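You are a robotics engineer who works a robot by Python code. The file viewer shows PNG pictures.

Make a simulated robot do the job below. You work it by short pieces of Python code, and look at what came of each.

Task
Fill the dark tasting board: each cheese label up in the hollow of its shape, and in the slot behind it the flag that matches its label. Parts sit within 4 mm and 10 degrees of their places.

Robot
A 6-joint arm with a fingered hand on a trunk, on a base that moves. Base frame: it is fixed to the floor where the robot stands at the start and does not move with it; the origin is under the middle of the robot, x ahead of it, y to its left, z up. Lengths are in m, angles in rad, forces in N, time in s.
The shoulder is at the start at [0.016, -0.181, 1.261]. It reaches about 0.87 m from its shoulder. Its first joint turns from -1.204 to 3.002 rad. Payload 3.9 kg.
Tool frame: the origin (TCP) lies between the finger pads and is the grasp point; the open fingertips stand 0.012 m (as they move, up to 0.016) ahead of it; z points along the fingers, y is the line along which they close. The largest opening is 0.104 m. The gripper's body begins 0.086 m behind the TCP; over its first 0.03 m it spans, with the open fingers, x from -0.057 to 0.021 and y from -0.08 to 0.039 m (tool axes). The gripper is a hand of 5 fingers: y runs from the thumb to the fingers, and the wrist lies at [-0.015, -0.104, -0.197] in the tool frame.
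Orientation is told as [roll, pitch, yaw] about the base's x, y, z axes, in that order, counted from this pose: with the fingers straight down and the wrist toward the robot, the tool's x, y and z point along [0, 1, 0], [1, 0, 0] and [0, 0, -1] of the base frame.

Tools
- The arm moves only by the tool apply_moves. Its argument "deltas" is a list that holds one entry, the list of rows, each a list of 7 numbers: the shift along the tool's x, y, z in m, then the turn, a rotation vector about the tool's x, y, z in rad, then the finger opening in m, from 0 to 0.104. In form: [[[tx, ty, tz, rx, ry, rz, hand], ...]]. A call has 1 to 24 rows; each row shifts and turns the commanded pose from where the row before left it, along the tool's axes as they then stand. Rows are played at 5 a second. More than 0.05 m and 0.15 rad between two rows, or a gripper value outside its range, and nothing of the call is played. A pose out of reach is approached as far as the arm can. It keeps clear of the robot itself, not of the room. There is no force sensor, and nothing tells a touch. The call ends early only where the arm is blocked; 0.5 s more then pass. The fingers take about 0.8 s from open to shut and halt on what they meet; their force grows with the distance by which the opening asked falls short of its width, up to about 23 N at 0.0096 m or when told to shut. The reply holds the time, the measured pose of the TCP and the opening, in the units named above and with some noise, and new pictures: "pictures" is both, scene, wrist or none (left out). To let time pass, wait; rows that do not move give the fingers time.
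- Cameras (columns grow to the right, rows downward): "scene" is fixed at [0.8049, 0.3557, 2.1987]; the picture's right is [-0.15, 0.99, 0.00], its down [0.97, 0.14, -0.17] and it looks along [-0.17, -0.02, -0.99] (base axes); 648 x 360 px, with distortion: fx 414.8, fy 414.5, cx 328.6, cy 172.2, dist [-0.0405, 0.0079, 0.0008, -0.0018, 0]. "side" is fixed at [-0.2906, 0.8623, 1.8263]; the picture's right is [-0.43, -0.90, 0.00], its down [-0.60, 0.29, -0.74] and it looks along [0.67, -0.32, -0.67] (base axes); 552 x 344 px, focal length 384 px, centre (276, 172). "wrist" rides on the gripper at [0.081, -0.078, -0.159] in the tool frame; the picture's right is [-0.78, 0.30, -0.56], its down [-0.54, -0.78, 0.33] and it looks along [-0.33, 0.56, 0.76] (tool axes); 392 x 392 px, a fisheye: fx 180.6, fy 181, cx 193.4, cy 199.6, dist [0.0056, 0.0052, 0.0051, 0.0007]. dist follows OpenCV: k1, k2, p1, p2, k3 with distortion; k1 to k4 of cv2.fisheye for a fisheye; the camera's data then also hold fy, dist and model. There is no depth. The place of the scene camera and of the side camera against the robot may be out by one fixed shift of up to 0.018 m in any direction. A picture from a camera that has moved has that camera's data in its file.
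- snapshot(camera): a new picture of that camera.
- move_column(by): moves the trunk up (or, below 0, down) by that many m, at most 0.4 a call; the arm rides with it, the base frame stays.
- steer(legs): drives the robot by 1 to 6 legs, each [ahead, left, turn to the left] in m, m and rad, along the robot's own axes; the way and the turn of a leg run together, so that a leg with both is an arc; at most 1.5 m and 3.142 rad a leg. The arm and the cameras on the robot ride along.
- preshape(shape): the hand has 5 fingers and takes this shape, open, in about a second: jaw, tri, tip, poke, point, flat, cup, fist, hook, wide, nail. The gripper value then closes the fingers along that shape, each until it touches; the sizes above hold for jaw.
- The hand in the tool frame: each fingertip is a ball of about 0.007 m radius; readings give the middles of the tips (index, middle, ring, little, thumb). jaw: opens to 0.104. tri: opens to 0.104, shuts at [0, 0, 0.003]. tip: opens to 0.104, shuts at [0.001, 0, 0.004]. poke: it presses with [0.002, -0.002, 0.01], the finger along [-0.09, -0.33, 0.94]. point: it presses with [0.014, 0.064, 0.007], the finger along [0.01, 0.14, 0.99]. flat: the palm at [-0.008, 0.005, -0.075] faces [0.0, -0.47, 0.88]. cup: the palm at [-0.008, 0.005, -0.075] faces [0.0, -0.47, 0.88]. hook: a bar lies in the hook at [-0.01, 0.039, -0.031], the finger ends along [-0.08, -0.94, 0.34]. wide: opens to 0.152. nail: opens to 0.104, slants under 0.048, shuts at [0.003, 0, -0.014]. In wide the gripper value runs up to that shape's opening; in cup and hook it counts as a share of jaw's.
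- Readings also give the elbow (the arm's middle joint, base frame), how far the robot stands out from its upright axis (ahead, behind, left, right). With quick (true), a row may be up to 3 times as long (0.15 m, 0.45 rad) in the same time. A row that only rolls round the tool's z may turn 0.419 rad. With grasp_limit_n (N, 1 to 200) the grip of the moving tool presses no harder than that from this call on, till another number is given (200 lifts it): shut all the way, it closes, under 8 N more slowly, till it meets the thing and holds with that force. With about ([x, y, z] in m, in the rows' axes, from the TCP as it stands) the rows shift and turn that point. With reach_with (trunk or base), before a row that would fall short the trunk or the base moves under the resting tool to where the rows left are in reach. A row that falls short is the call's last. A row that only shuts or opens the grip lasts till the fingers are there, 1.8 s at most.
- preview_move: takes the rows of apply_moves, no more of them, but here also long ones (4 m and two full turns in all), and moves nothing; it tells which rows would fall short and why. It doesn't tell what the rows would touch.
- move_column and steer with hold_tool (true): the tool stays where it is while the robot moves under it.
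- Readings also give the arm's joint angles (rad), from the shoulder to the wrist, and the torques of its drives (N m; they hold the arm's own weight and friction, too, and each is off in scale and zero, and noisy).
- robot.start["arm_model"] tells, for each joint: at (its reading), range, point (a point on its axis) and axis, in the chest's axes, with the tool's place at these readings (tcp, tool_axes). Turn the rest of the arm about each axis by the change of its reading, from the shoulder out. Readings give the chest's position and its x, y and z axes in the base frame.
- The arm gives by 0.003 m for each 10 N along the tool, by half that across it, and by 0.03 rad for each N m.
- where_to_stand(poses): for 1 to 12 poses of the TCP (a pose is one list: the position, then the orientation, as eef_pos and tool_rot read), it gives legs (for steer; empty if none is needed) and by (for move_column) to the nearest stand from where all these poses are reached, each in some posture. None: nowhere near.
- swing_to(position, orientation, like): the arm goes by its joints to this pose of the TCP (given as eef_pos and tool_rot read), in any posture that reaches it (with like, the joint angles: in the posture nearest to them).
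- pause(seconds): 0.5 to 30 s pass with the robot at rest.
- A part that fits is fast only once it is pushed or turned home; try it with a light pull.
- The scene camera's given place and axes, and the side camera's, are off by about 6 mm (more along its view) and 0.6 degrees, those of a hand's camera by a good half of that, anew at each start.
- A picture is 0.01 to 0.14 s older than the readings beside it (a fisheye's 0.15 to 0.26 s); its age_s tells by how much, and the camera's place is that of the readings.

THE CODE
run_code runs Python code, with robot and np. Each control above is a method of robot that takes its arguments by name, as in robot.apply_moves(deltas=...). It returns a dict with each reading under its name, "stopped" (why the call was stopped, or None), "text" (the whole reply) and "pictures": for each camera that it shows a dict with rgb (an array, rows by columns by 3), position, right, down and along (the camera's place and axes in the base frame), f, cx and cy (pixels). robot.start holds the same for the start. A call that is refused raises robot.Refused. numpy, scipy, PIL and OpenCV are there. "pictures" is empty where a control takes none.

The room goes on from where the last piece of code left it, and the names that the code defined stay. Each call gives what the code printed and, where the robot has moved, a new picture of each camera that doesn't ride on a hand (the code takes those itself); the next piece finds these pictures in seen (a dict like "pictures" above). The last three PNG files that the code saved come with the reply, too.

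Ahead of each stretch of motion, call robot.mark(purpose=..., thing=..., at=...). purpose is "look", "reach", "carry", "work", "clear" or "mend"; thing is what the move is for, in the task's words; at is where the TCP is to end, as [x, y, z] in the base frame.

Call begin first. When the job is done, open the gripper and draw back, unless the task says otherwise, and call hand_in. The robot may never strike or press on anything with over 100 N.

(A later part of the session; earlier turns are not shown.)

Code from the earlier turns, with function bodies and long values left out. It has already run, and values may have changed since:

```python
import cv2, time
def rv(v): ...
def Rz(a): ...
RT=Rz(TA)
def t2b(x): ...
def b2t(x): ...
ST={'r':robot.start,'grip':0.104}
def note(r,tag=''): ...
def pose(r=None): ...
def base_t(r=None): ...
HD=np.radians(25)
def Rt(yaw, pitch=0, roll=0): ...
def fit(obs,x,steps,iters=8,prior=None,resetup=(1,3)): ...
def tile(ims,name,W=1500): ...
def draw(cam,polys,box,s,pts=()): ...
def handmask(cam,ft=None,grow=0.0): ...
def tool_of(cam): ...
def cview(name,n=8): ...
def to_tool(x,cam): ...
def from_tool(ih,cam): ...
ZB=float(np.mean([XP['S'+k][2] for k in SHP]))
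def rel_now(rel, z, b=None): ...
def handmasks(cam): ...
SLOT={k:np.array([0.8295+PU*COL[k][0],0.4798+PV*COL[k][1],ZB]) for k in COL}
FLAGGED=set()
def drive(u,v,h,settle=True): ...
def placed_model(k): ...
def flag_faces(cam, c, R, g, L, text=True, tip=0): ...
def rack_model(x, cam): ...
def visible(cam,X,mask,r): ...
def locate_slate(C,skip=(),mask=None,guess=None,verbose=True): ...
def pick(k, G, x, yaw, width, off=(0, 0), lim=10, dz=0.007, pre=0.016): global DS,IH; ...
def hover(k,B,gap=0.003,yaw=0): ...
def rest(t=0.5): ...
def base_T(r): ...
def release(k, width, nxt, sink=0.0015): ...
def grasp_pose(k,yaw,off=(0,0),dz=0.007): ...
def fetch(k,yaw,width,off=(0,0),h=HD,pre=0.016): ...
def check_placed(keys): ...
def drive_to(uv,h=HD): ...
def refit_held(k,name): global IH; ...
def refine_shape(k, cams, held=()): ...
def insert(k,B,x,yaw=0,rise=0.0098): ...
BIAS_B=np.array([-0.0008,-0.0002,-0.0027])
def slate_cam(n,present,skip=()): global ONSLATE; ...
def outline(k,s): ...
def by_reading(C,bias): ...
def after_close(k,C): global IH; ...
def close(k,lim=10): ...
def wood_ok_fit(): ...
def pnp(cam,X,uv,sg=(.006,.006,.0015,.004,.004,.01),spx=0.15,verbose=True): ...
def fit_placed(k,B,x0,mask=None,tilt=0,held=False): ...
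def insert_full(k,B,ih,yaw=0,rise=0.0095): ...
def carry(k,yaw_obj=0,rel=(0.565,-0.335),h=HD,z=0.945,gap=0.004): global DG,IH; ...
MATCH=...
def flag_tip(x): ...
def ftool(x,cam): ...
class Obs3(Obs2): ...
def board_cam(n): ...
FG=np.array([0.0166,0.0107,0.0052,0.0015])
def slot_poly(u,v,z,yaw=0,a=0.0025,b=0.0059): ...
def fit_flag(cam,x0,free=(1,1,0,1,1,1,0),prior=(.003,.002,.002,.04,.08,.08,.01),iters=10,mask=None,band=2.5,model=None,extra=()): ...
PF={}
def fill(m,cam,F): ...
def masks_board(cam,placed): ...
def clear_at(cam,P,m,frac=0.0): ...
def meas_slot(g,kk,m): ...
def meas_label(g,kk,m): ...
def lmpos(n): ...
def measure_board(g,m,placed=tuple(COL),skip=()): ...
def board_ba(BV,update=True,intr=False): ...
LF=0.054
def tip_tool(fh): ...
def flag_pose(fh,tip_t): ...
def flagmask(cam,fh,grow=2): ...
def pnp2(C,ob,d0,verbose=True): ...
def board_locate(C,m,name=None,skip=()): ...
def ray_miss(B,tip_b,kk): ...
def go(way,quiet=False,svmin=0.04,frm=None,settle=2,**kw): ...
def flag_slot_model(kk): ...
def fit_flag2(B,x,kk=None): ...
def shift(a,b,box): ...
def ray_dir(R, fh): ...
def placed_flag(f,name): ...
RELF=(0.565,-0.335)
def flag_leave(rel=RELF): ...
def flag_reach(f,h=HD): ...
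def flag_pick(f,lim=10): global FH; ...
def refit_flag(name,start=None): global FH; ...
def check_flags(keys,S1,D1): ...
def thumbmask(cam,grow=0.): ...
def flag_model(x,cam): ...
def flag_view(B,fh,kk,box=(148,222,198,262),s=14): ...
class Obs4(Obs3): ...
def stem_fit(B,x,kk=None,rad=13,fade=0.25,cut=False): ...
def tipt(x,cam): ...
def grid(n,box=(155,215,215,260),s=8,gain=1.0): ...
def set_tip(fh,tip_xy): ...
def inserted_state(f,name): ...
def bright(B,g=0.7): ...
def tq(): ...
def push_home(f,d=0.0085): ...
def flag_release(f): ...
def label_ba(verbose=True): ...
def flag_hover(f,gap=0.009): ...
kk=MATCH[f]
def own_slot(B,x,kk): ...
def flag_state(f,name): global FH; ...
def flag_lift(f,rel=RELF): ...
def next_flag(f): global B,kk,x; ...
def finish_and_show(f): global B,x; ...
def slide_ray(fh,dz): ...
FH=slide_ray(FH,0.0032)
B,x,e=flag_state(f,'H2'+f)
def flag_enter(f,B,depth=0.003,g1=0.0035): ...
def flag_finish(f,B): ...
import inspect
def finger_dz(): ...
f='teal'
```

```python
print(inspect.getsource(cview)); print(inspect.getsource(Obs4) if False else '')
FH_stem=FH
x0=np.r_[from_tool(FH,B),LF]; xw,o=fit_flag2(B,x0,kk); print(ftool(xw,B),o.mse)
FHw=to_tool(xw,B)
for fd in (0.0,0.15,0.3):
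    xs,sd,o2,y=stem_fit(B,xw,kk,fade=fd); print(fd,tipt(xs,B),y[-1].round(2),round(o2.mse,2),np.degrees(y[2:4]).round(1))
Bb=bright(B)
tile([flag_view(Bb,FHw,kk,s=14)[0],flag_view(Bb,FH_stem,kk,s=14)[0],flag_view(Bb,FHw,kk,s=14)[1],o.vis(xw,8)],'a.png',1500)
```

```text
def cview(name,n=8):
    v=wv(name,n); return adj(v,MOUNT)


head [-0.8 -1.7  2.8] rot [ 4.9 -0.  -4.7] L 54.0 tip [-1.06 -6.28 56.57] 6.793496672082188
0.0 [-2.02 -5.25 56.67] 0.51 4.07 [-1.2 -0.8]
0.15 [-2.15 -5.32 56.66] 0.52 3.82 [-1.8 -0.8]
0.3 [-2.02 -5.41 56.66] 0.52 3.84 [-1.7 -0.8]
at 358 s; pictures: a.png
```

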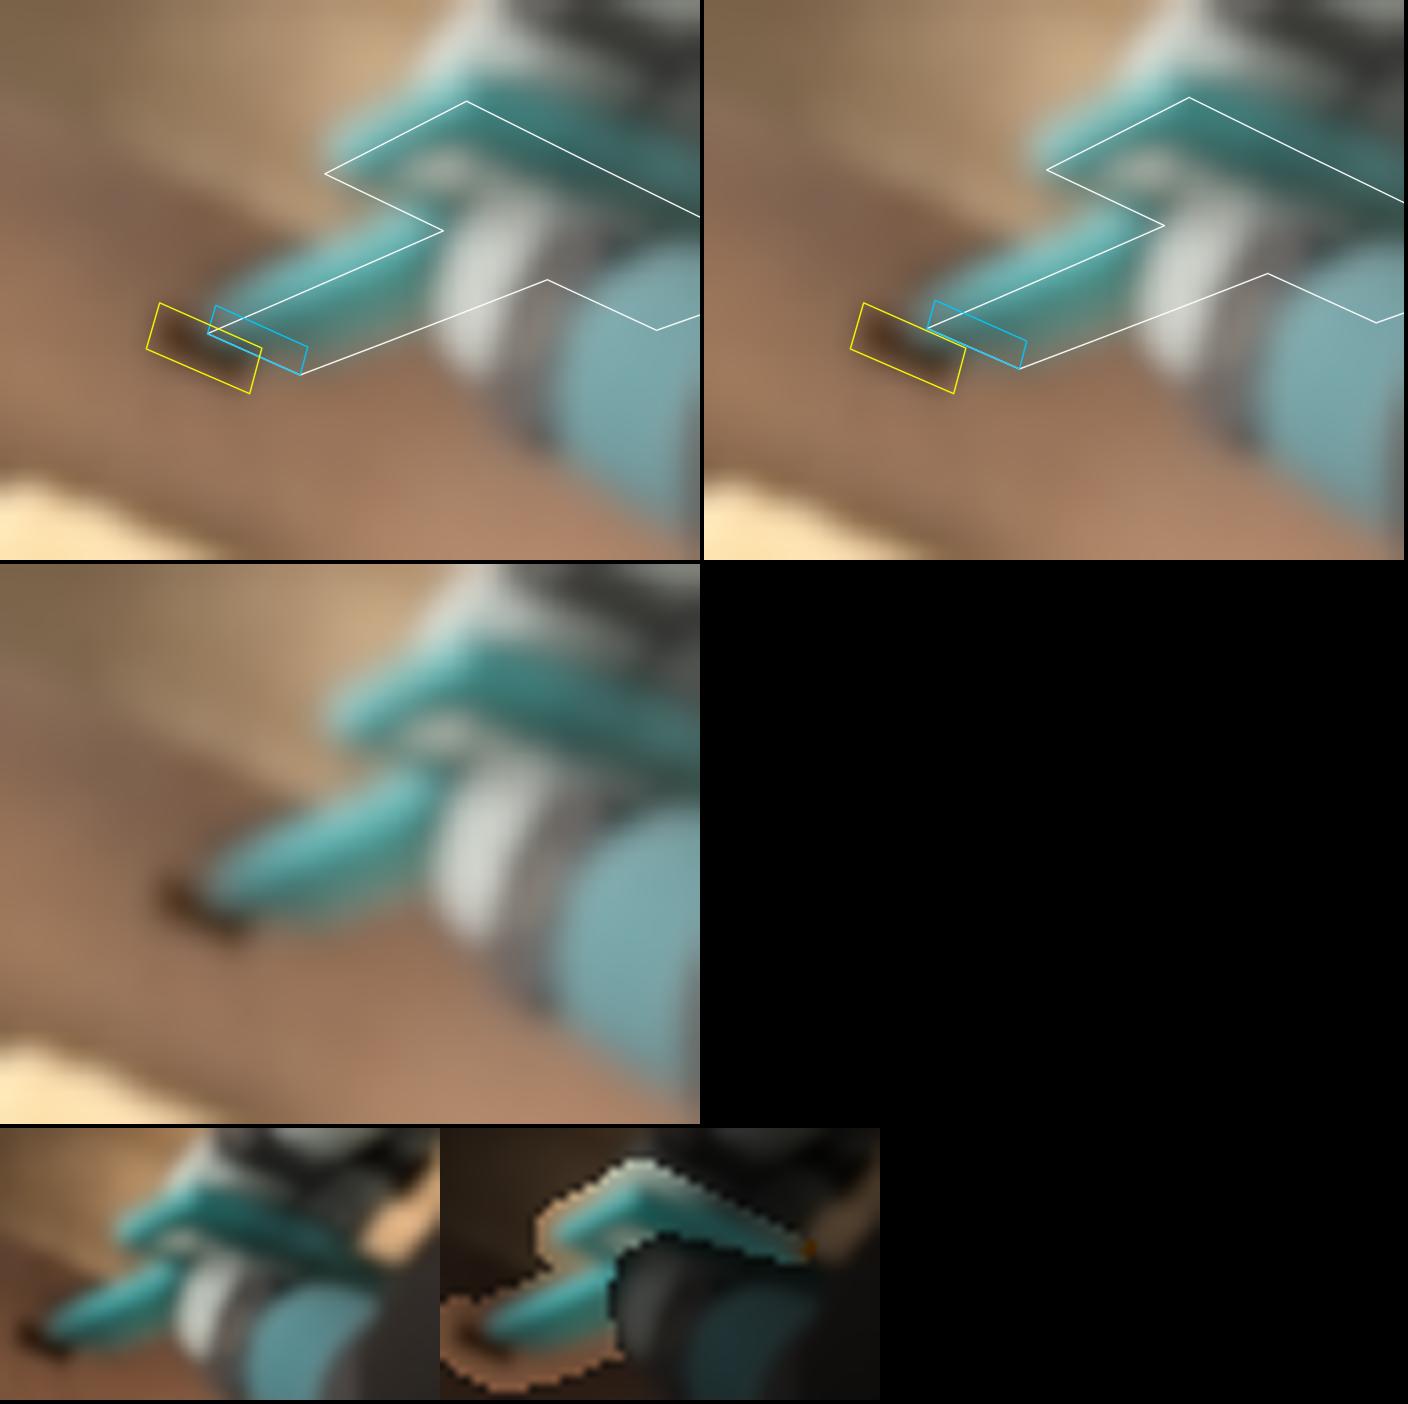

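```python
want=np.array([-1.55,-5.7,56.63])/1000
FH=(FHw[0]+(want-tip_tool(FHw)),FHw[1]); print(tip_tool(FH)*1000); finger_dz()
ok=finish_and_show(f)
```

```text
[-1.55 -5.7  56.63]
fingers y -1.72 vision y -1.08 dz mm -1.4 tips [[8.6, 3.5, 3.6], [-7.9, 7.0, 4.4], [-0.2, -8.7, 2.1]]
entered: torque change [-0.74 -0.03 -0.05  0.1 ] short by mm -0.8
went -10.2 torque change [-0.34  0.18  0.03 -0.13]
went -0.4 torque change [-1.61 -0.75  0.36 -0.17]
ok True
pnp mm [-1.1 -0.5 -0.6] deg [-0.   -0.02 -0.03] sd [0.09 0.07 0.16] {'Lclover': 0.43, 'Lrect': 0.12, 'Sround': 0.09, 'Lwedge': 0.11, 'Lsquare': 0.12, 'Shalf': 0.06, 'Lhalf': 0.42, 'Sdiamond': 0.03}
placed teal foot [ 0.1 -0. ] head height 47.8 tilt,yaw [-1.8 -3.8 -1.8] 7.2
at 363 s; pictures: scene, side, a.png
```

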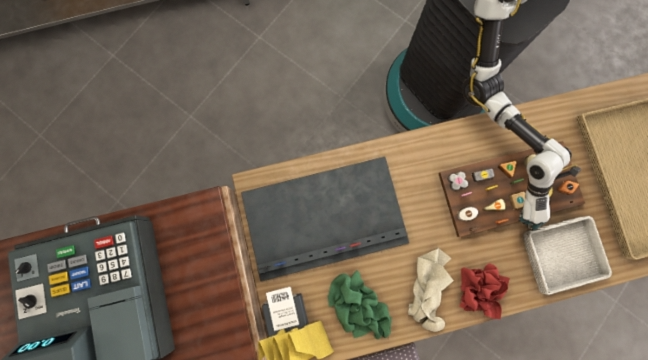

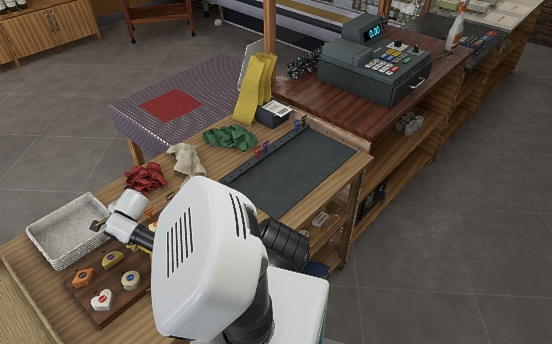

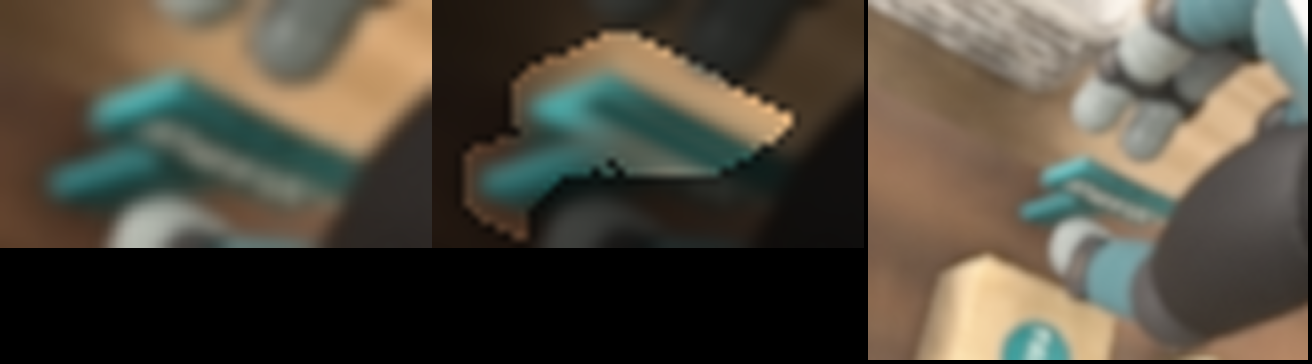

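```python
def placed_fit(f,B,y0,hp=0.004):
    kk=MATCH[f]
    def tox(y):
        R=rv([y[3],y[4],0]); return np.r_[np.array([y[0],y[1],ZB])+R@[0,0,y[2]],y[5],y[3],y[4],y[2]]
    mod=lambda y,cam:[(slot_poly(*SLOT[kk]),{'slot':1,'_nobox':1})]+flag_faces(cam,t2b(tox(y)[:3]),RT@rv([y[3],y[4],0])@Rz(y[5]),FG,y[2])
    y=np.array(y0,float); a,bm=handmasks(B)
    o=Obs3(B,mod,y,band=2.5,pad=5,mask=a,rbf=('bg','face','eside'),sp=8,scale=8,extra=[bm])
    y,sd=fit([o],y,[.0003,.0003,.0006,.01,.01,.02],iters=14,prior=[.0005,.0005,hp,.08,.08,.08],resetup=(1,3,5,8))
    print('foot',((y[:2]-SLOT[kk][:2])*1000).round(1),'head',round(y[2]*1000,1),'tilt,yaw',np.degrees(y[3:]).round(1),'sd',(sd[2]*1000).round(1),np.degrees(sd[3:]).round(1),round(o.mse,1)); return y,o,tox(y)
def placed_cam(f,name):
    kk=MATCH[f]; C=cview(name); x0=np.array([*SLOT[kk][:2],ZB+0.043,0,0,0,0.043]); g=by_reading(C,BIAS_B)
    m=np.zeros((392,392),np.uint8); fill(m,g,flag_model(x0,g)); return board_locate(C,handmask(C)|(cv2.dilate(m,np.ones((13,13)))>0))
Bo=placed_cam(f,'O2'+f); res=[]
for tv in (-4,-8):
  for tu in (0,-3):
    res.append(placed_fit(f,Bo,[*SLOT[kk][:2],0.043,np.radians(tu),np.radians(tv),0]))
y,o,xx_=min(res,key=lambda r:r[1].mse)
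tile([o.vis(y,10),draw(bright(Bo),[(flag_model(xx_,Bo)[-2][0],(255,255,255)),(slot_poly(*SLOT[kk]),(255,255,0))],(155,222,220,262),14)],'a.png',1200)
```

```text
pnp mm [-1.1 -0.5 -0.5] deg [ 0.01 -0.01 -0.03] sd [0.09 0.07 0.16] {'Lclover': 0.72, 'Lrect': 0.1, 'Sround': 0.11, 'Lwedge': 0.1, 'Lsquare': 0.12, 'Shalf': 0.02, 'Lhalf': 0.46, 'Sdiamond': 0.01}
foot [-0.7 -0. ] head 44.3 tilt,yaw [ 0.1 -5.8 -3.6] sd 0.8 [0.5 0.5 0.7] 5.4
foot [-0.6 -0.6] head 43.5 tilt,yaw [-0.3 -5.4 -3.4] sd 0.8 [0.4 0.4 0.6] 5.5
foot [-1.  -0.1] head 43.5 tilt,yaw [ 0.3 -5.2 -4. ] sd 0.7 [0.5 0.4 0.6] 5.4
foot [-0.3 -0.1] head 43.3 tilt,yaw [-3.4 -9.3 -3.9] sd 1.8 [0.8 0.8 0.9] 8.6
at 363 s; pictures: a.png
```

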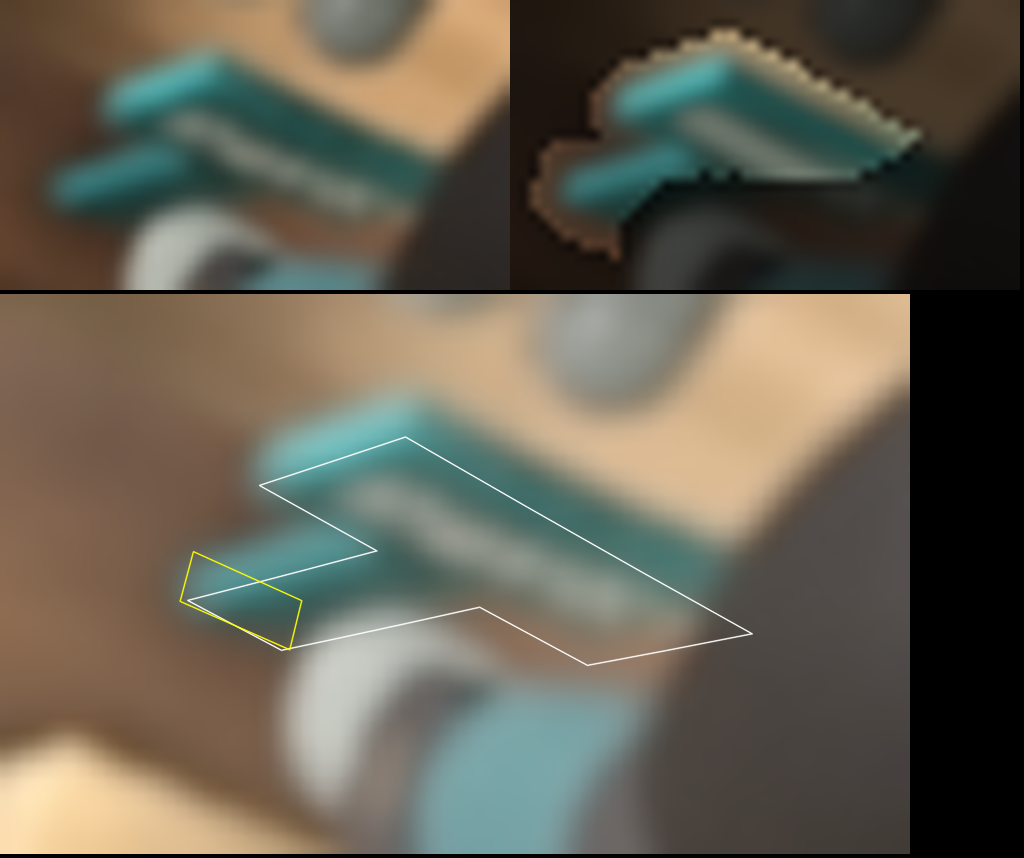

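```python
print('FG',FG)
for k_,v_ in PF.items(): print(k_,((v_[:2]-SLOT[k_][:2])*1000).round(1),np.degrees(v_[3:6]).round(1),round(v_[6]*1000,1))
PF[kk]=xx_
p0,R_0=tool_of(Bo); ft=np.array(ST['r']['fingertips'])
for nm,i in (('index',0),('middle',1),('ring',2),('thumb',4)):
    P=b2t(p0+R_0@ft[i]); print(nm,((P-SLOT[kk])*1000).round(1),(ft[i]*1000).round(1))
print('head',((xx_[:3]-SLOT[kk])*1000).round(1), 'tcp',((b2t(p0)-SLOT[kk])*1000).round(1))
```

```text
FG [0.0166 0.0107 0.0052 0.0015]
clover [-2.3  1.1] [-0.4 -0.6 -2.2] 45.9
tri [-0. -0.] [ 1.  -0.1 -1.1] 42.3
rect [-1.  -0.3] [ 1.   0.1 -0.6] 43.2
oval [-1.8  1.9] [-3.3 -2.  -3.1] 43.1
wedge [-0.1  0.2] [-0.1 -0.7 -0. ] 44.4
square [-3.1  1.4] [-1.8 -1.8 -3.8] 47.8
index [21.2  8.2 38.4] [ 8.7 19.1  4.7]
middle [19.8 -9.  39.1] [-8.5 19.3  4.1]
ring [-13.3 -21.8  96.5] [-24.5  -7.1 -55.9]
thumb [-17.9   3.7  37. ] [  0.6 -19.4   2.6]
head [-4.9 -0.4 43.3] tcp [ 1.1  1.3 41.4]
at 363 s; pictures: none, as the robot has not moved
```

```python
p,R=pose(); d=t2b([0.0085,0,0])
robot.mark(purpose='mend',thing='teal flag',at=(p+d).tolist())
go([(p+d*0.5,R,0.024,0.004),(p+d,R,0.024,0.0014)],settle=3)
Bo=placed_cam(f,'O3'+f); res=[]
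for tv in (0,-3):
    res.append(placed_fit(f,Bo,[*SLOT[kk][:2],0.043,0,np.radians(tv),0]))
y,o,xx_=min(res,key=lambda r:r[1].mse); PF[kk]=xx_
p0,R_0=tool_of(Bo); ft=np.array(ST['r']['fingertips']); print('thumb',((b2t(p0+R_0@ft[4])-SLOT[kk])*1000).round(1))
tile([o.vis(y,10),draw(bright(Bo),[(flag_model(xx_,Bo)[-2][0],(255,255,255)),(slot_poly(*SLOT[kk]),(255,255,0))],(155,222,220,262),14)],'a.png',1200)
```

```text
t 365.1 tcp_t [0.9515 0.6576 0.8887] rpy_t [-0.34 -5.04 -5.25] w 0.0252 base [0.2487 0.767  0.4363] q [ 0.5   0.26  1.4  -0.09 -1.23  0.48]
pnp mm [-1.4 -0.3 -0.8] deg [-0.02  0.06 -0.03] sd [0.11 0.07 0.19] {'Lclover': 0.58, 'Sround': 0.04, 'Lwedge': 0.28, 'Lsquare': 0.09, 'Shalf': 0.06, 'Lhalf': 0.46, 'Sdiamond': 0.02}
foot [-0.3  0.2] head 42.1 tilt,yaw [1.1 1.4 0.9] sd 0.9 [0.6 0.6 0.6] 4.2
foot [-0.5  0.7] head 43.3 tilt,yaw [1.  0.8 0.9] sd 1.0 [0.6 0.7 0.5] 4.2
thumb [-8.7  4.  36.8]
at 365 s; pictures: scene, side, a.png
```

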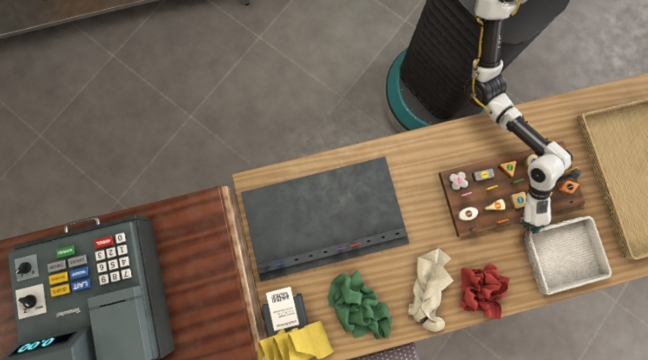

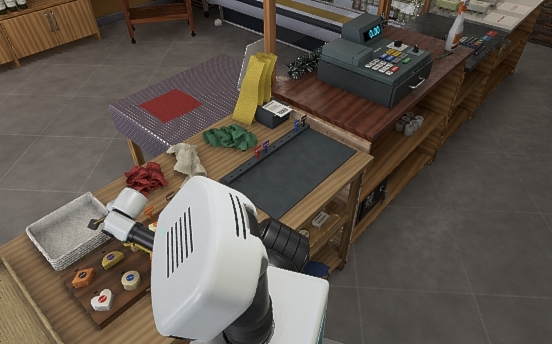

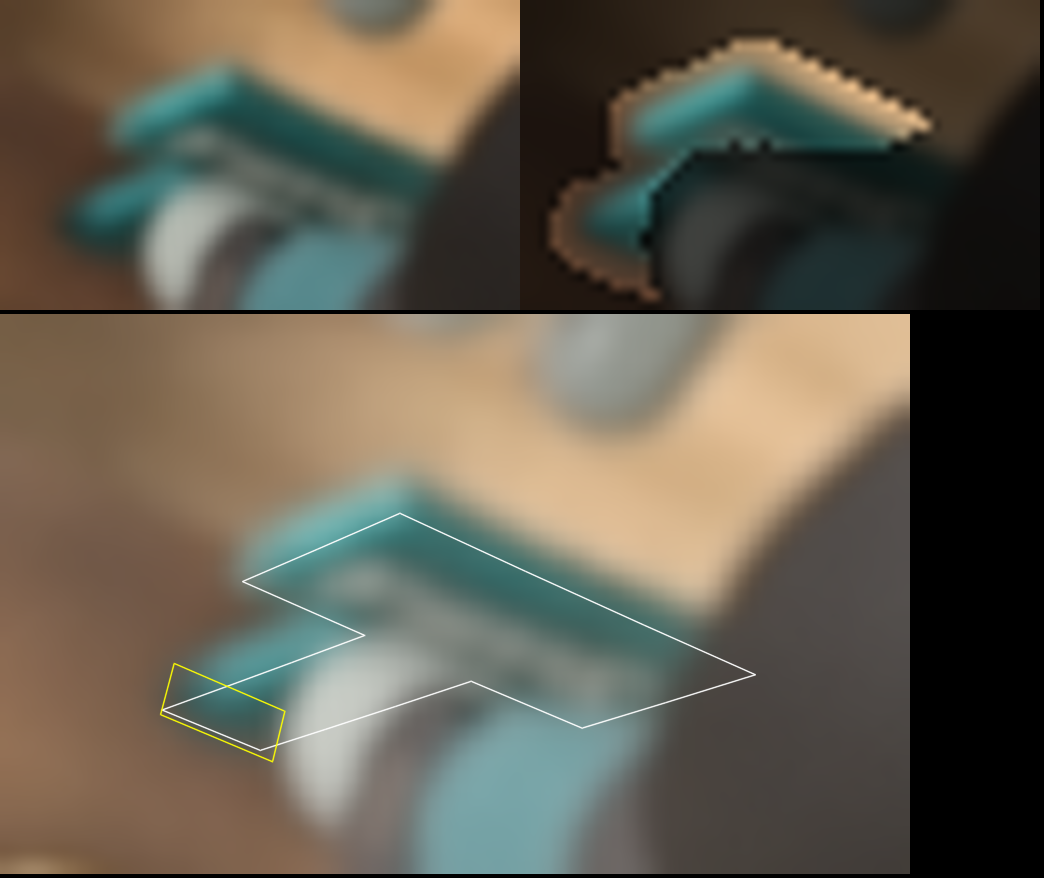

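```python
LEAVE_BACK=[0.006]
def flag_leave(rel=RELF):
    p,R=pose(); b=base_t(); bk=t2b([-LEAVE_BACK[0],0,0]); way=[]
    robot.mark(purpose='clear',thing=LAST[0]+' flag',at=rel_now(rel,0.94).tolist())
    if LEAVE_BACK[0]: way=[(p+bk+[0,0,0.003],R,0.024,0.006)]
    go(way+[(p+bk+[0,0,0.03],R,0.026,0.02),(rel_now(rel,0.94),Rz(b[2]-HD)@Rt(0),0.028)],settle=0); LEAVE_BACK[0]=0
    LV[LAST[0]]=cview('V'+LAST[0])
LAST=['teal']; LV={}
def placed_flag(f,name):
    kk=MATCH[f]; Bo=placed_cam(f,name)
    res=[placed_fit(f,Bo,[*SLOT[kk][:2],0.043,0,np.radians(tv),0]) for tv in (-4,0,4)]
    y,o,xx_=min(res,key=lambda r:r[1].mse); PF[kk]=xx_; Bo['vis']=o.vis(y,8); print('head off mm',((xx_[:2]-SLOT[kk][:2])*1000).round(1)); return Bo
def flag_release(f):
    robot.mark(purpose='clear',thing=f+' flag',at=(pose()[0]+[0,0,0.05]).tolist())
    note(robot.apply_moves(deltas=[[[0.]*6+[g] for g in (0.006,0.012,0.024,0.024)]]),'open'); ST['grip']=0.024; FLAGGED.add(MATCH[f]); LAST[0]=f
    return placed_flag(f,'O'+f)
f='blue'; next_flag(f); dz=finger_dz()
```

```text
t 366.8 tcp_t [0.9008 0.701  0.9383] rpy_t [ 0.34 -0.11 -0.27] w 0.0274 base [0.2487 0.767  0.4363] q [ 0.52  0.19  1.64 -0.07 -1.53  0.38]
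t 373.4 tcp_t [ 0.8929 -0.1345  0.9394] rpy_t [ 0.34  0.06 -0.21] w 0.0274 base [ 0.2396 -0.0656  0.4343] q [ 0.52  0.19  1.64 -0.07 -1.53  0.38]
t 374.7 tcp_t [ 0.8969 -0.1393  0.8903] rpy_t [ 0.29  0.06 -0.21] w 0.0257 base [ 0.2396 -0.0656  0.4363] q [ 0.46  0.2   1.55 -0.06 -1.39  0.4 ]
grip 376.7 0.0027 [ 0.0082  0.0048  0.0034 -0.0081  0.0047  0.0039  0.0003 -0.0103  0.0022]
in rack head [-2.5 -0.6  4. ] rot [ 0.9  1.2 -0.6] L 43.0 tip [-1.58 -1.28 46.97] foot-map [-0.3 -0. ] 7.3
t 378.4 tcp_t [ 0.8929 -0.1301  0.9742] rpy_t [ 0.   -2.98  0.25] w 0.0034 base [ 0.2396 -0.0656  0.4343] q [ 0.55  0.18  1.7  -0.1  -1.58  0.36]
Lblue head [-2.9 -0.9  4. ] rot [ 1.1 -0.4 -0. ] L 54.0 tip [-3.26 -1.98 57.95] 6.5 3.3
square head height 42.6 tilt [-0.1 -1.5] [1.7, 8.1]
t 383.2 tcp_t [0.833  0.7407 0.9745] rpy_t [ 0.   -2.92 -0.33] w 0.0029 base [0.1807 0.8153 0.4283] q [ 0.54  0.18  1.71 -0.09 -1.58  0.36]
Ablue head [-3.1 -1.2  4. ] rot [1.7 0.5 0.1] L 54.0 tip [-2.63 -2.77 57.93] 7.7 7.0
t 384.8 tcp_t [0.8331 0.7458 0.9123] rpy_t [-0.52 -1.89  0.42] w 0.0029 base [0.1806 0.8152 0.4283] q [ 0.47  0.16  1.61 -0.11 -1.43  0.37]
pnp mm [-0.5 -0.9  1.8] deg [ 0.05 -0.05  0.1 ] sd [0.15 0.11 0.27] {'Lrect': 0.2, 'Ltri': 0.3, 'Lround': 0.06, 'Sheart': 0.2, 'Lheart': 0.1, 'Shalf': 0.36, 'Ldiamond': 0.19}
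own slot off mm [-0.15 -0.24] [0.08 0.17] 2.3
pnp mm [-0.3 -0.8  1.6] deg [ 0.03 -0.04  0.11] sd [0.15 0.11 0.23] {'Lrect': 0.13, 'Ltri': 0.18, 'Lround': 0.2, 'Sheart': 0.14, 'Lheart': 0.2, 'Shalf': 0.45, 'Ldiamond': 0.13, 'Sround': 0.1}
whole head [-2.9 -1.5  3.9] rot [2.1 1.  1.7] L 54.0 tip [-1.93 -3.49 57.9 ] 9.8 | stem tip [-2.18 -3.24 57.91] sd [0.12 0.15] fade 0.28 3.1 | before [-2.6 -2.8 57.9]
tip err mm [ 1.53 -0.92  9.08] ray miss [ 4.96 -4.51] yaw,tilt [-1.4  0.5  0.1] torq [14.98  7.1  -0.95  0.72]
fingers y -1.95 vision y -1.3 dz mm -1.4 tips [[8.2, 4.8, 3.4], [-9.2, 6.0, 2.5], [-0.4, -9.3, 1.4]]
at 385 s; pictures: scene, side, a.png
```

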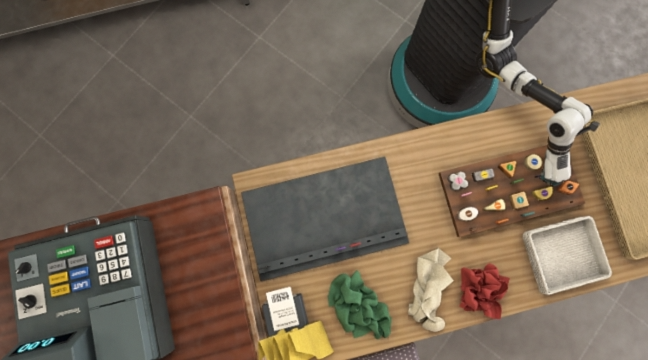

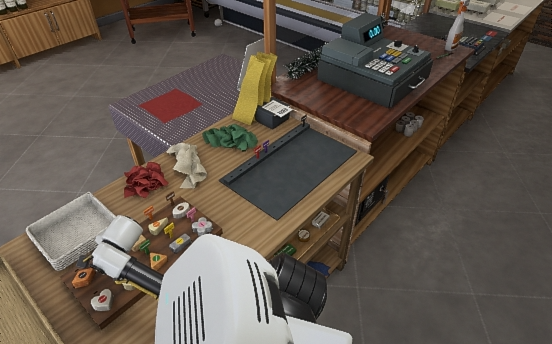

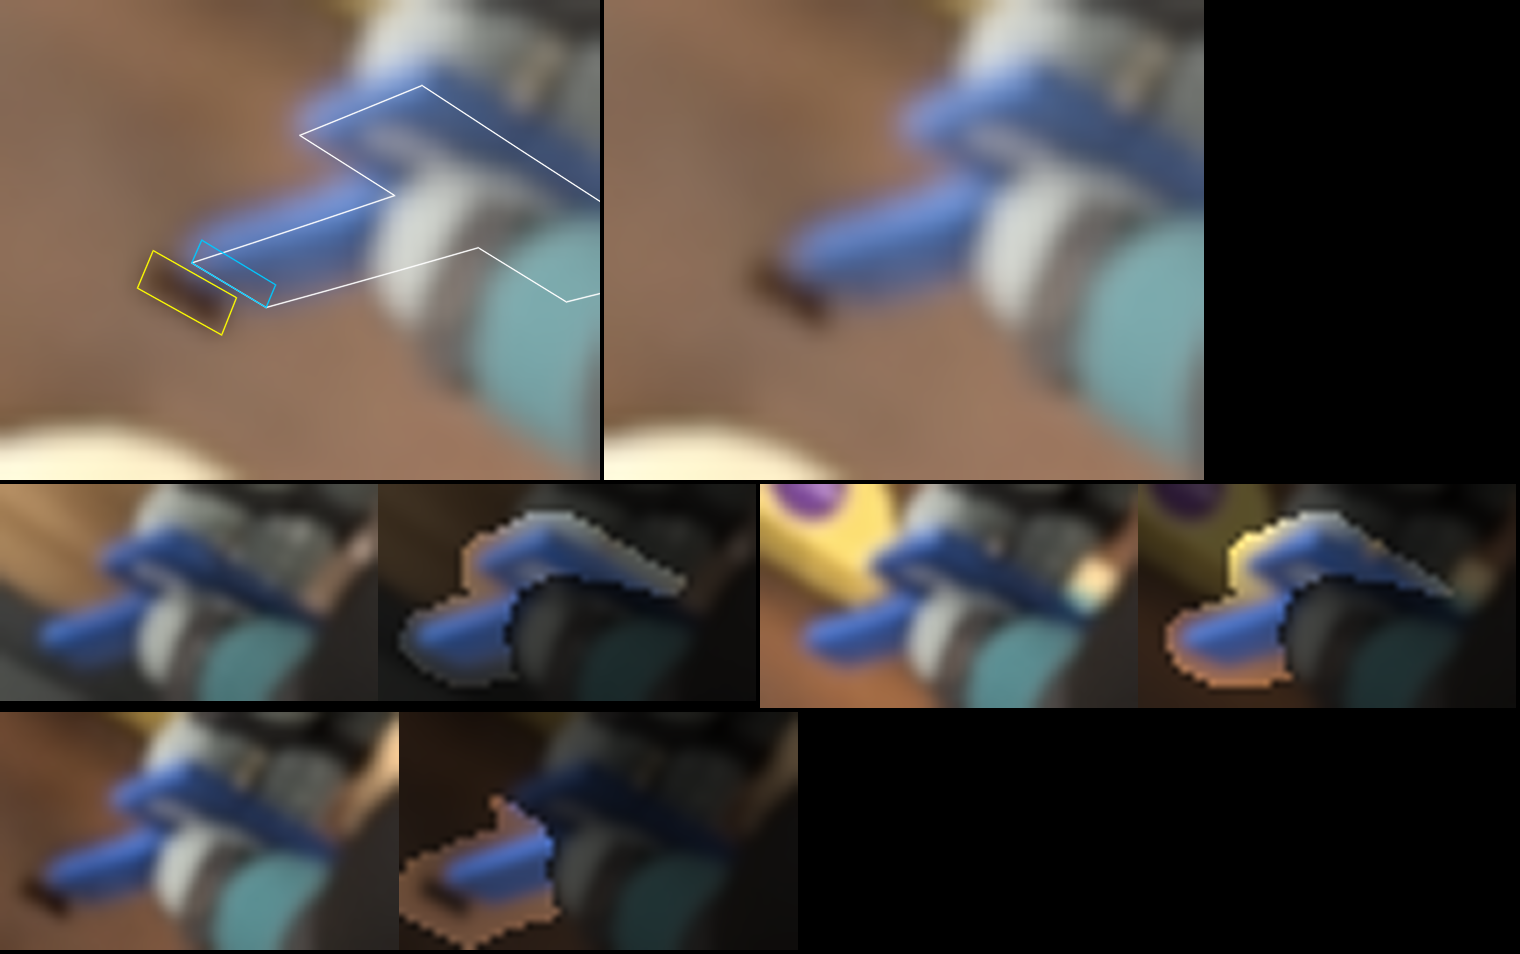

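```python
FH=slide_ray(FH,dz*0.5); ok=finish_and_show(f)
```

```text
entered: torque change [-0.57 -0.2  -0.02  0.04] short by mm 2.6
ok False
pnp mm [-1.  -0.3  0.6] deg [ 0.13 -0.12  0.08] sd [0.15 0.13 0.29] {'Ltri': 0.43, 'Lround': 0.26, 'Sheart': 0.1, 'Lheart': 0.2, 'Shalf': 0.05, 'Ldiamond': 0.06}
expected tip [-0.28  0.39 -1.54] head was [-2.8 -1.6  3.3]
head [-2.6 -1.9  3.2] rot [1.8 0.5 2.4] L 54.0 tip [-2.06 -3.58 57.21] at board level [-0.39  0.24  0.  ] yaw,tilt [-2.1  0.1 -0.3] torq [14.72, 2.97, 0.64, 7.11, -0.95, 0.73, -0.04] 9.9
at 387 s; pictures: scene, side, a.png
```

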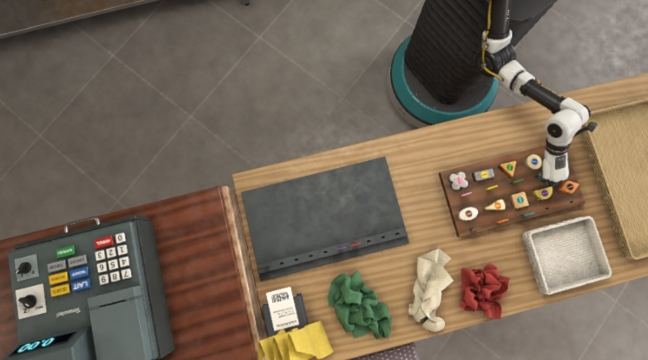

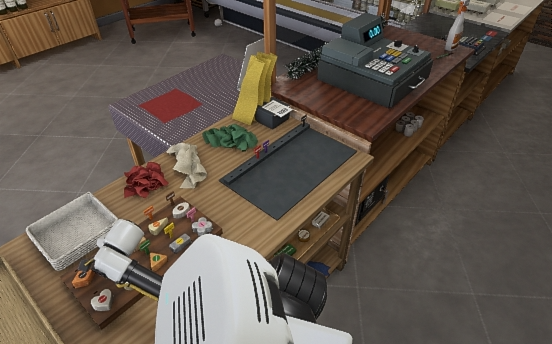

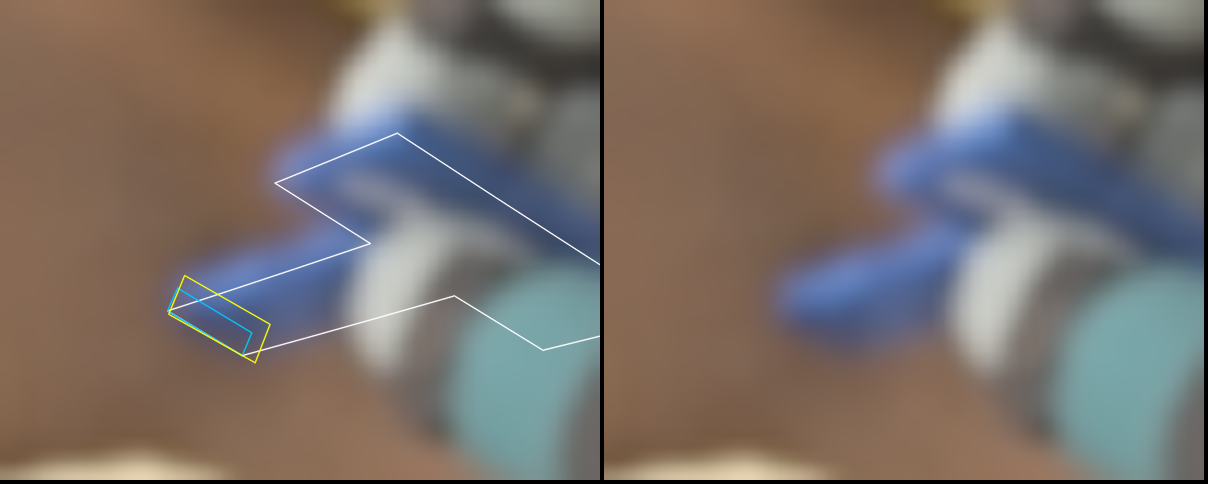

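```python
dt=push_home(f,0.0115)
if not(dt[1]<-0.6 or dt[3]<-0.2): dt=dt+push_home(f,0.002)
rest(0.5); B,x=inserted_state(f,'I2'+f); print('head over board',round((x[2]-ZB)*1000,1))
if x[2]-ZB<0.0455:
    Bo=flag_release(f); tile([Bo['vis'],draw(bright(Bo),[],(130,190,240,280),4)],'a.png')
else: tile(flag_view(bright(B),FH,MATCH[f],box=(150,218,200,258),s=12),'a.png',1500)
```

```text
went -10.6 torque change [-0.87 -0.97  0.14 -0.15]
pnp mm [ 0.3 -0.5  0.2] deg [ 0.11 -0.15  0.06] sd [0.14 0.11 0.29] {'Ltri': 0.53, 'Lround': 0.21, 'Sheart': 0.11, 'Lheart': 0.33, 'Shalf': 0.06, 'Ldiamond': 0.05}
expected tip [ -0.12  -0.04 -12.6 ] head was [-2.8 -1.6  3.3]
head [-2.5 -1.8  3.2] rot [2.6 1.2 1.7] L 54.0 tip [-1.38 -4.24 57.18] at board level [-0.78  0.31  0.01] yaw,tilt [-1.4  0.8  0.5] torq [13.57, 3.25, 0.67, 6.25, -0.78, 0.49, -0.06] 11.2
head over board 41.4
pnp mm [-0.7 -0.9  0.4] deg [ 0.1  -0.11 -0.04] sd [0.16 0.1  0.32] {'Ltri': 0.57, 'Lround': 0.39, 'Sheart': 0.23, 'Lheart': 0.14, 'Shalf': 0.18, 'Ldiamond': 0.16}
foot [ 0.4 -0.3] head 41.8 tilt,yaw [-2.4 -5.6  0.1] sd 1.5 [0.7 0.8 0.7] 5.8
foot [-0.3  0. ] head 40.0 tilt,yaw [1.7 1.1 1.3] sd 0.8 [0.4 0.6 0.5] 3.3
foot [-0.3 -0.3] head 50.4 tilt,yaw [-1.2 -0.7  2. ] sd 1.2 [0.7 0.8 0.9] 7.5
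head off mm [ 0.5 -1.2]
at 391 s; pictures: scene, side, a.png
```

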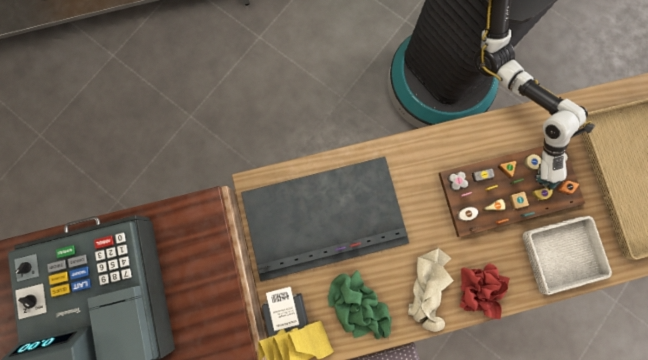

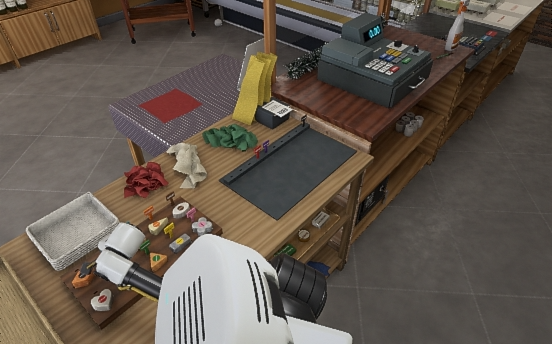

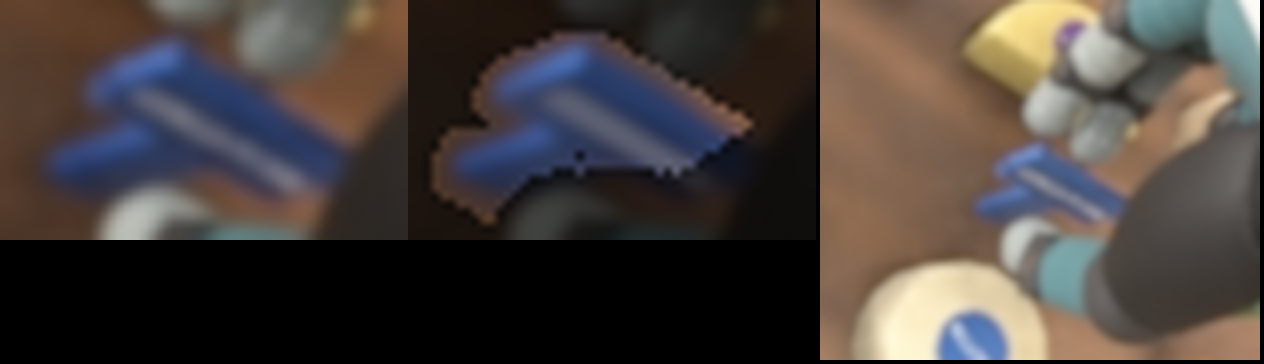

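```python
f='purple'; next_flag(f); dz=finger_dz()
```

```text
t 391.9 tcp_t [0.833  0.744  0.9395] rpy_t [ 0.06  0.06 -0.73] w 0.0259 base [0.1806 0.8152 0.4283] q [ 0.53  0.18  1.63 -0.08 -1.53  0.38]
t 397.0 tcp_t [0.8941 0.0465 0.9395] rpy_t [ 0.11  0.   -0.33] w 0.0259 base [0.2413 0.1153 0.4313] q [ 0.53  0.17  1.62 -0.09 -1.53  0.38]
t 398.2 tcp_t [0.8984 0.0502 0.8907] rpy_t [ 0.11  0.11 -0.33] w 0.0232 base [0.2413 0.1157 0.4313] q [ 0.48  0.16  1.53 -0.1  -1.39  0.4 ]
grip 399.9 0.0 [ 0.0083  0.0047  0.0041 -0.0073  0.0059  0.0034  0.     -0.0084  0.0028]
in rack head [-1.  -2.4  4.4] rot [-0.8  1.2  1.1] L 43.0 tip [-0.04 -1.79 47.38] foot-map [-0.2 -0.8] 4.9
t 402.2 tcp_t [0.9369 0.002  0.9747] rpy_t [-0.06 -2.98 -0.21] w 0.0 base [0.2413 0.1157 0.4313] q [ 0.6   0.32  1.56  0.04 -1.49  0.36]
Lpurple head [-2.3 -1.8  4.4] rot [2.  0.3 0.3] L 54.0 tip [-1.92 -3.72 58.39] 5.4 3.4
round head height 42.3 tilt [-1.2 -0.4] [1.6, 6.1]
t 406.3 tcp_t [0.9425 0.7384 0.9743] rpy_t [-0.06 -2.98 -0.1 ] w 0.0 base [0.245  0.8478 0.4373] q [ 0.6   0.32  1.56  0.04 -1.49  0.36]
Apurple head [-1.8 -1.2  4.5] rot [ 2.3 -0.7 -0. ] L 54.0 tip [-2.38 -3.31 58.42] 5.8 5.0
t 408.0 tcp_t [0.9431 0.7435 0.9133] rpy_t [ 0.34 -2.23 -0.1 ] w 0.0 base [0.245  0.8478 0.4353] q [ 0.53  0.3   1.47  0.03 -1.34  0.38]
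pnp mm [-0.7 -0.8  0.8] deg [ 0.02 -0.07 -0.04] sd [0.13 0.1  0.19] {'Lrect': 0.08, 'Ltri': 0.28, 'Lround': 0.54, 'Sheart': 0.09, 'Lwedge': 0.08, 'Lsquare': 0.33, 'Lhalf': 0.28, 'Sdiamond': 0.04, 'Ldiamond': 0.18}
own slot off mm [ 0.19 -0.07] [0.07 0.15] 2.1
pnp mm [-0.7 -0.8  0.7] deg [ 0.02 -0.02 -0.05] sd [0.12 0.1  0.17] {'Lrect': 0.09, 'Ltri': 0.28, 'Lround': 0.55, 'Sheart': 0.09, 'Lwedge': 0.13, 'Lsquare': 0.32, 'Lhalf': 0.27, 'Sdiamond': 0.06, 'Ldiamond': 0.18, 'Shalf': 0.08}
whole head [-1.5 -1.2  4.5] rot [ 2.5 -0.6 -0.6] L 54.0 tip [-2.06 -3.59 58.41] 8.7 | stem tip [-2.41 -3.37 58.41] sd [0.15 0.17] fade 0.13 2.8 | before [-2.4 -3.3 58.4]
tip err mm [ 1.61 -2.57  8.61] ray miss [ 4.88 -5.84] yaw,tilt [ 0.4 -0.1  0.1] torq [15.69  7.16 -0.96  0.7 ]
fingers y -1.32 vision y -1.02 dz mm -0.7 tips [[8.7, 5.6, 5.7], [-7.3, 5.9, 3.4], [0.0, -8.4, 2.8]]
at 408 s; pictures: scene, side, a.png
```

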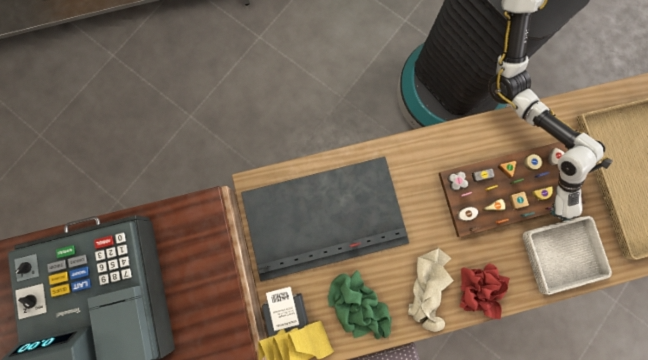

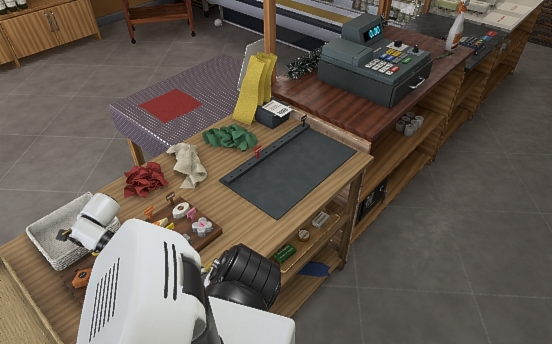

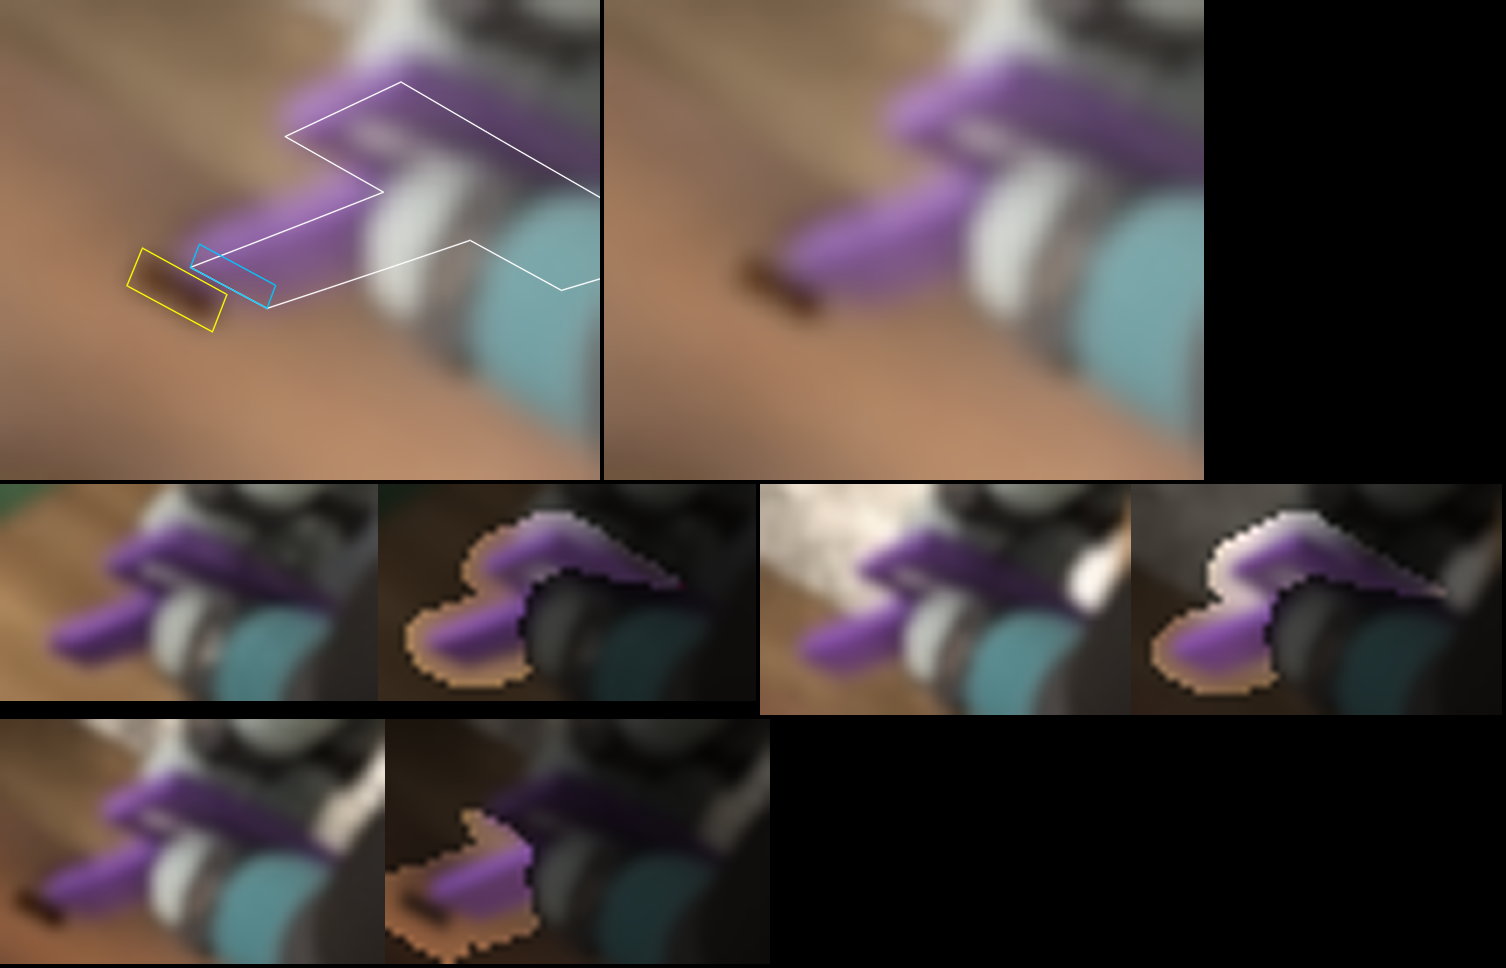

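```python
ok=finish_and_show(f)
```

```text
entered: torque change [-0.72  0.1  -0.12  0.1 ] short by mm 1.5
went -12.2 torque change [ 0.65 -0.17  0.23 -0.01]
went -0.4 torque change [-0.56 -0.79  0.19 -0.16]
ok True
pnp mm [-0.2 -0.7 -0.6] deg [0.12 0.03 0.01] sd [0.08 0.09 0.18] {'Lrect': 0.08, 'Lround': 2.61, 'Sheart': 0.07, 'Lsquare': 0.28, 'Lhalf': 0.03, 'Sdiamond': 0.08, 'Ldiamond': 0.13}
foot [0.7 0.6] head 41.8 tilt,yaw [-1.  -3.8  1.3] sd 1.1 [0.6 0.6 0.5] 5.0
foot [0.2 0.2] head 44.5 tilt,yaw [-0.9 -0.5  0.2] sd 0.9 [0.4 0.5 0.5] 4.1
foot [0.  0.3] head 45.8 tilt,yaw [0.3 3.2 4.7] sd 0.9 [0.6 0.8 0.8] 7.4
head off mm [-0.2  0.9]
at 414 s; pictures: scene, side, a.png
```

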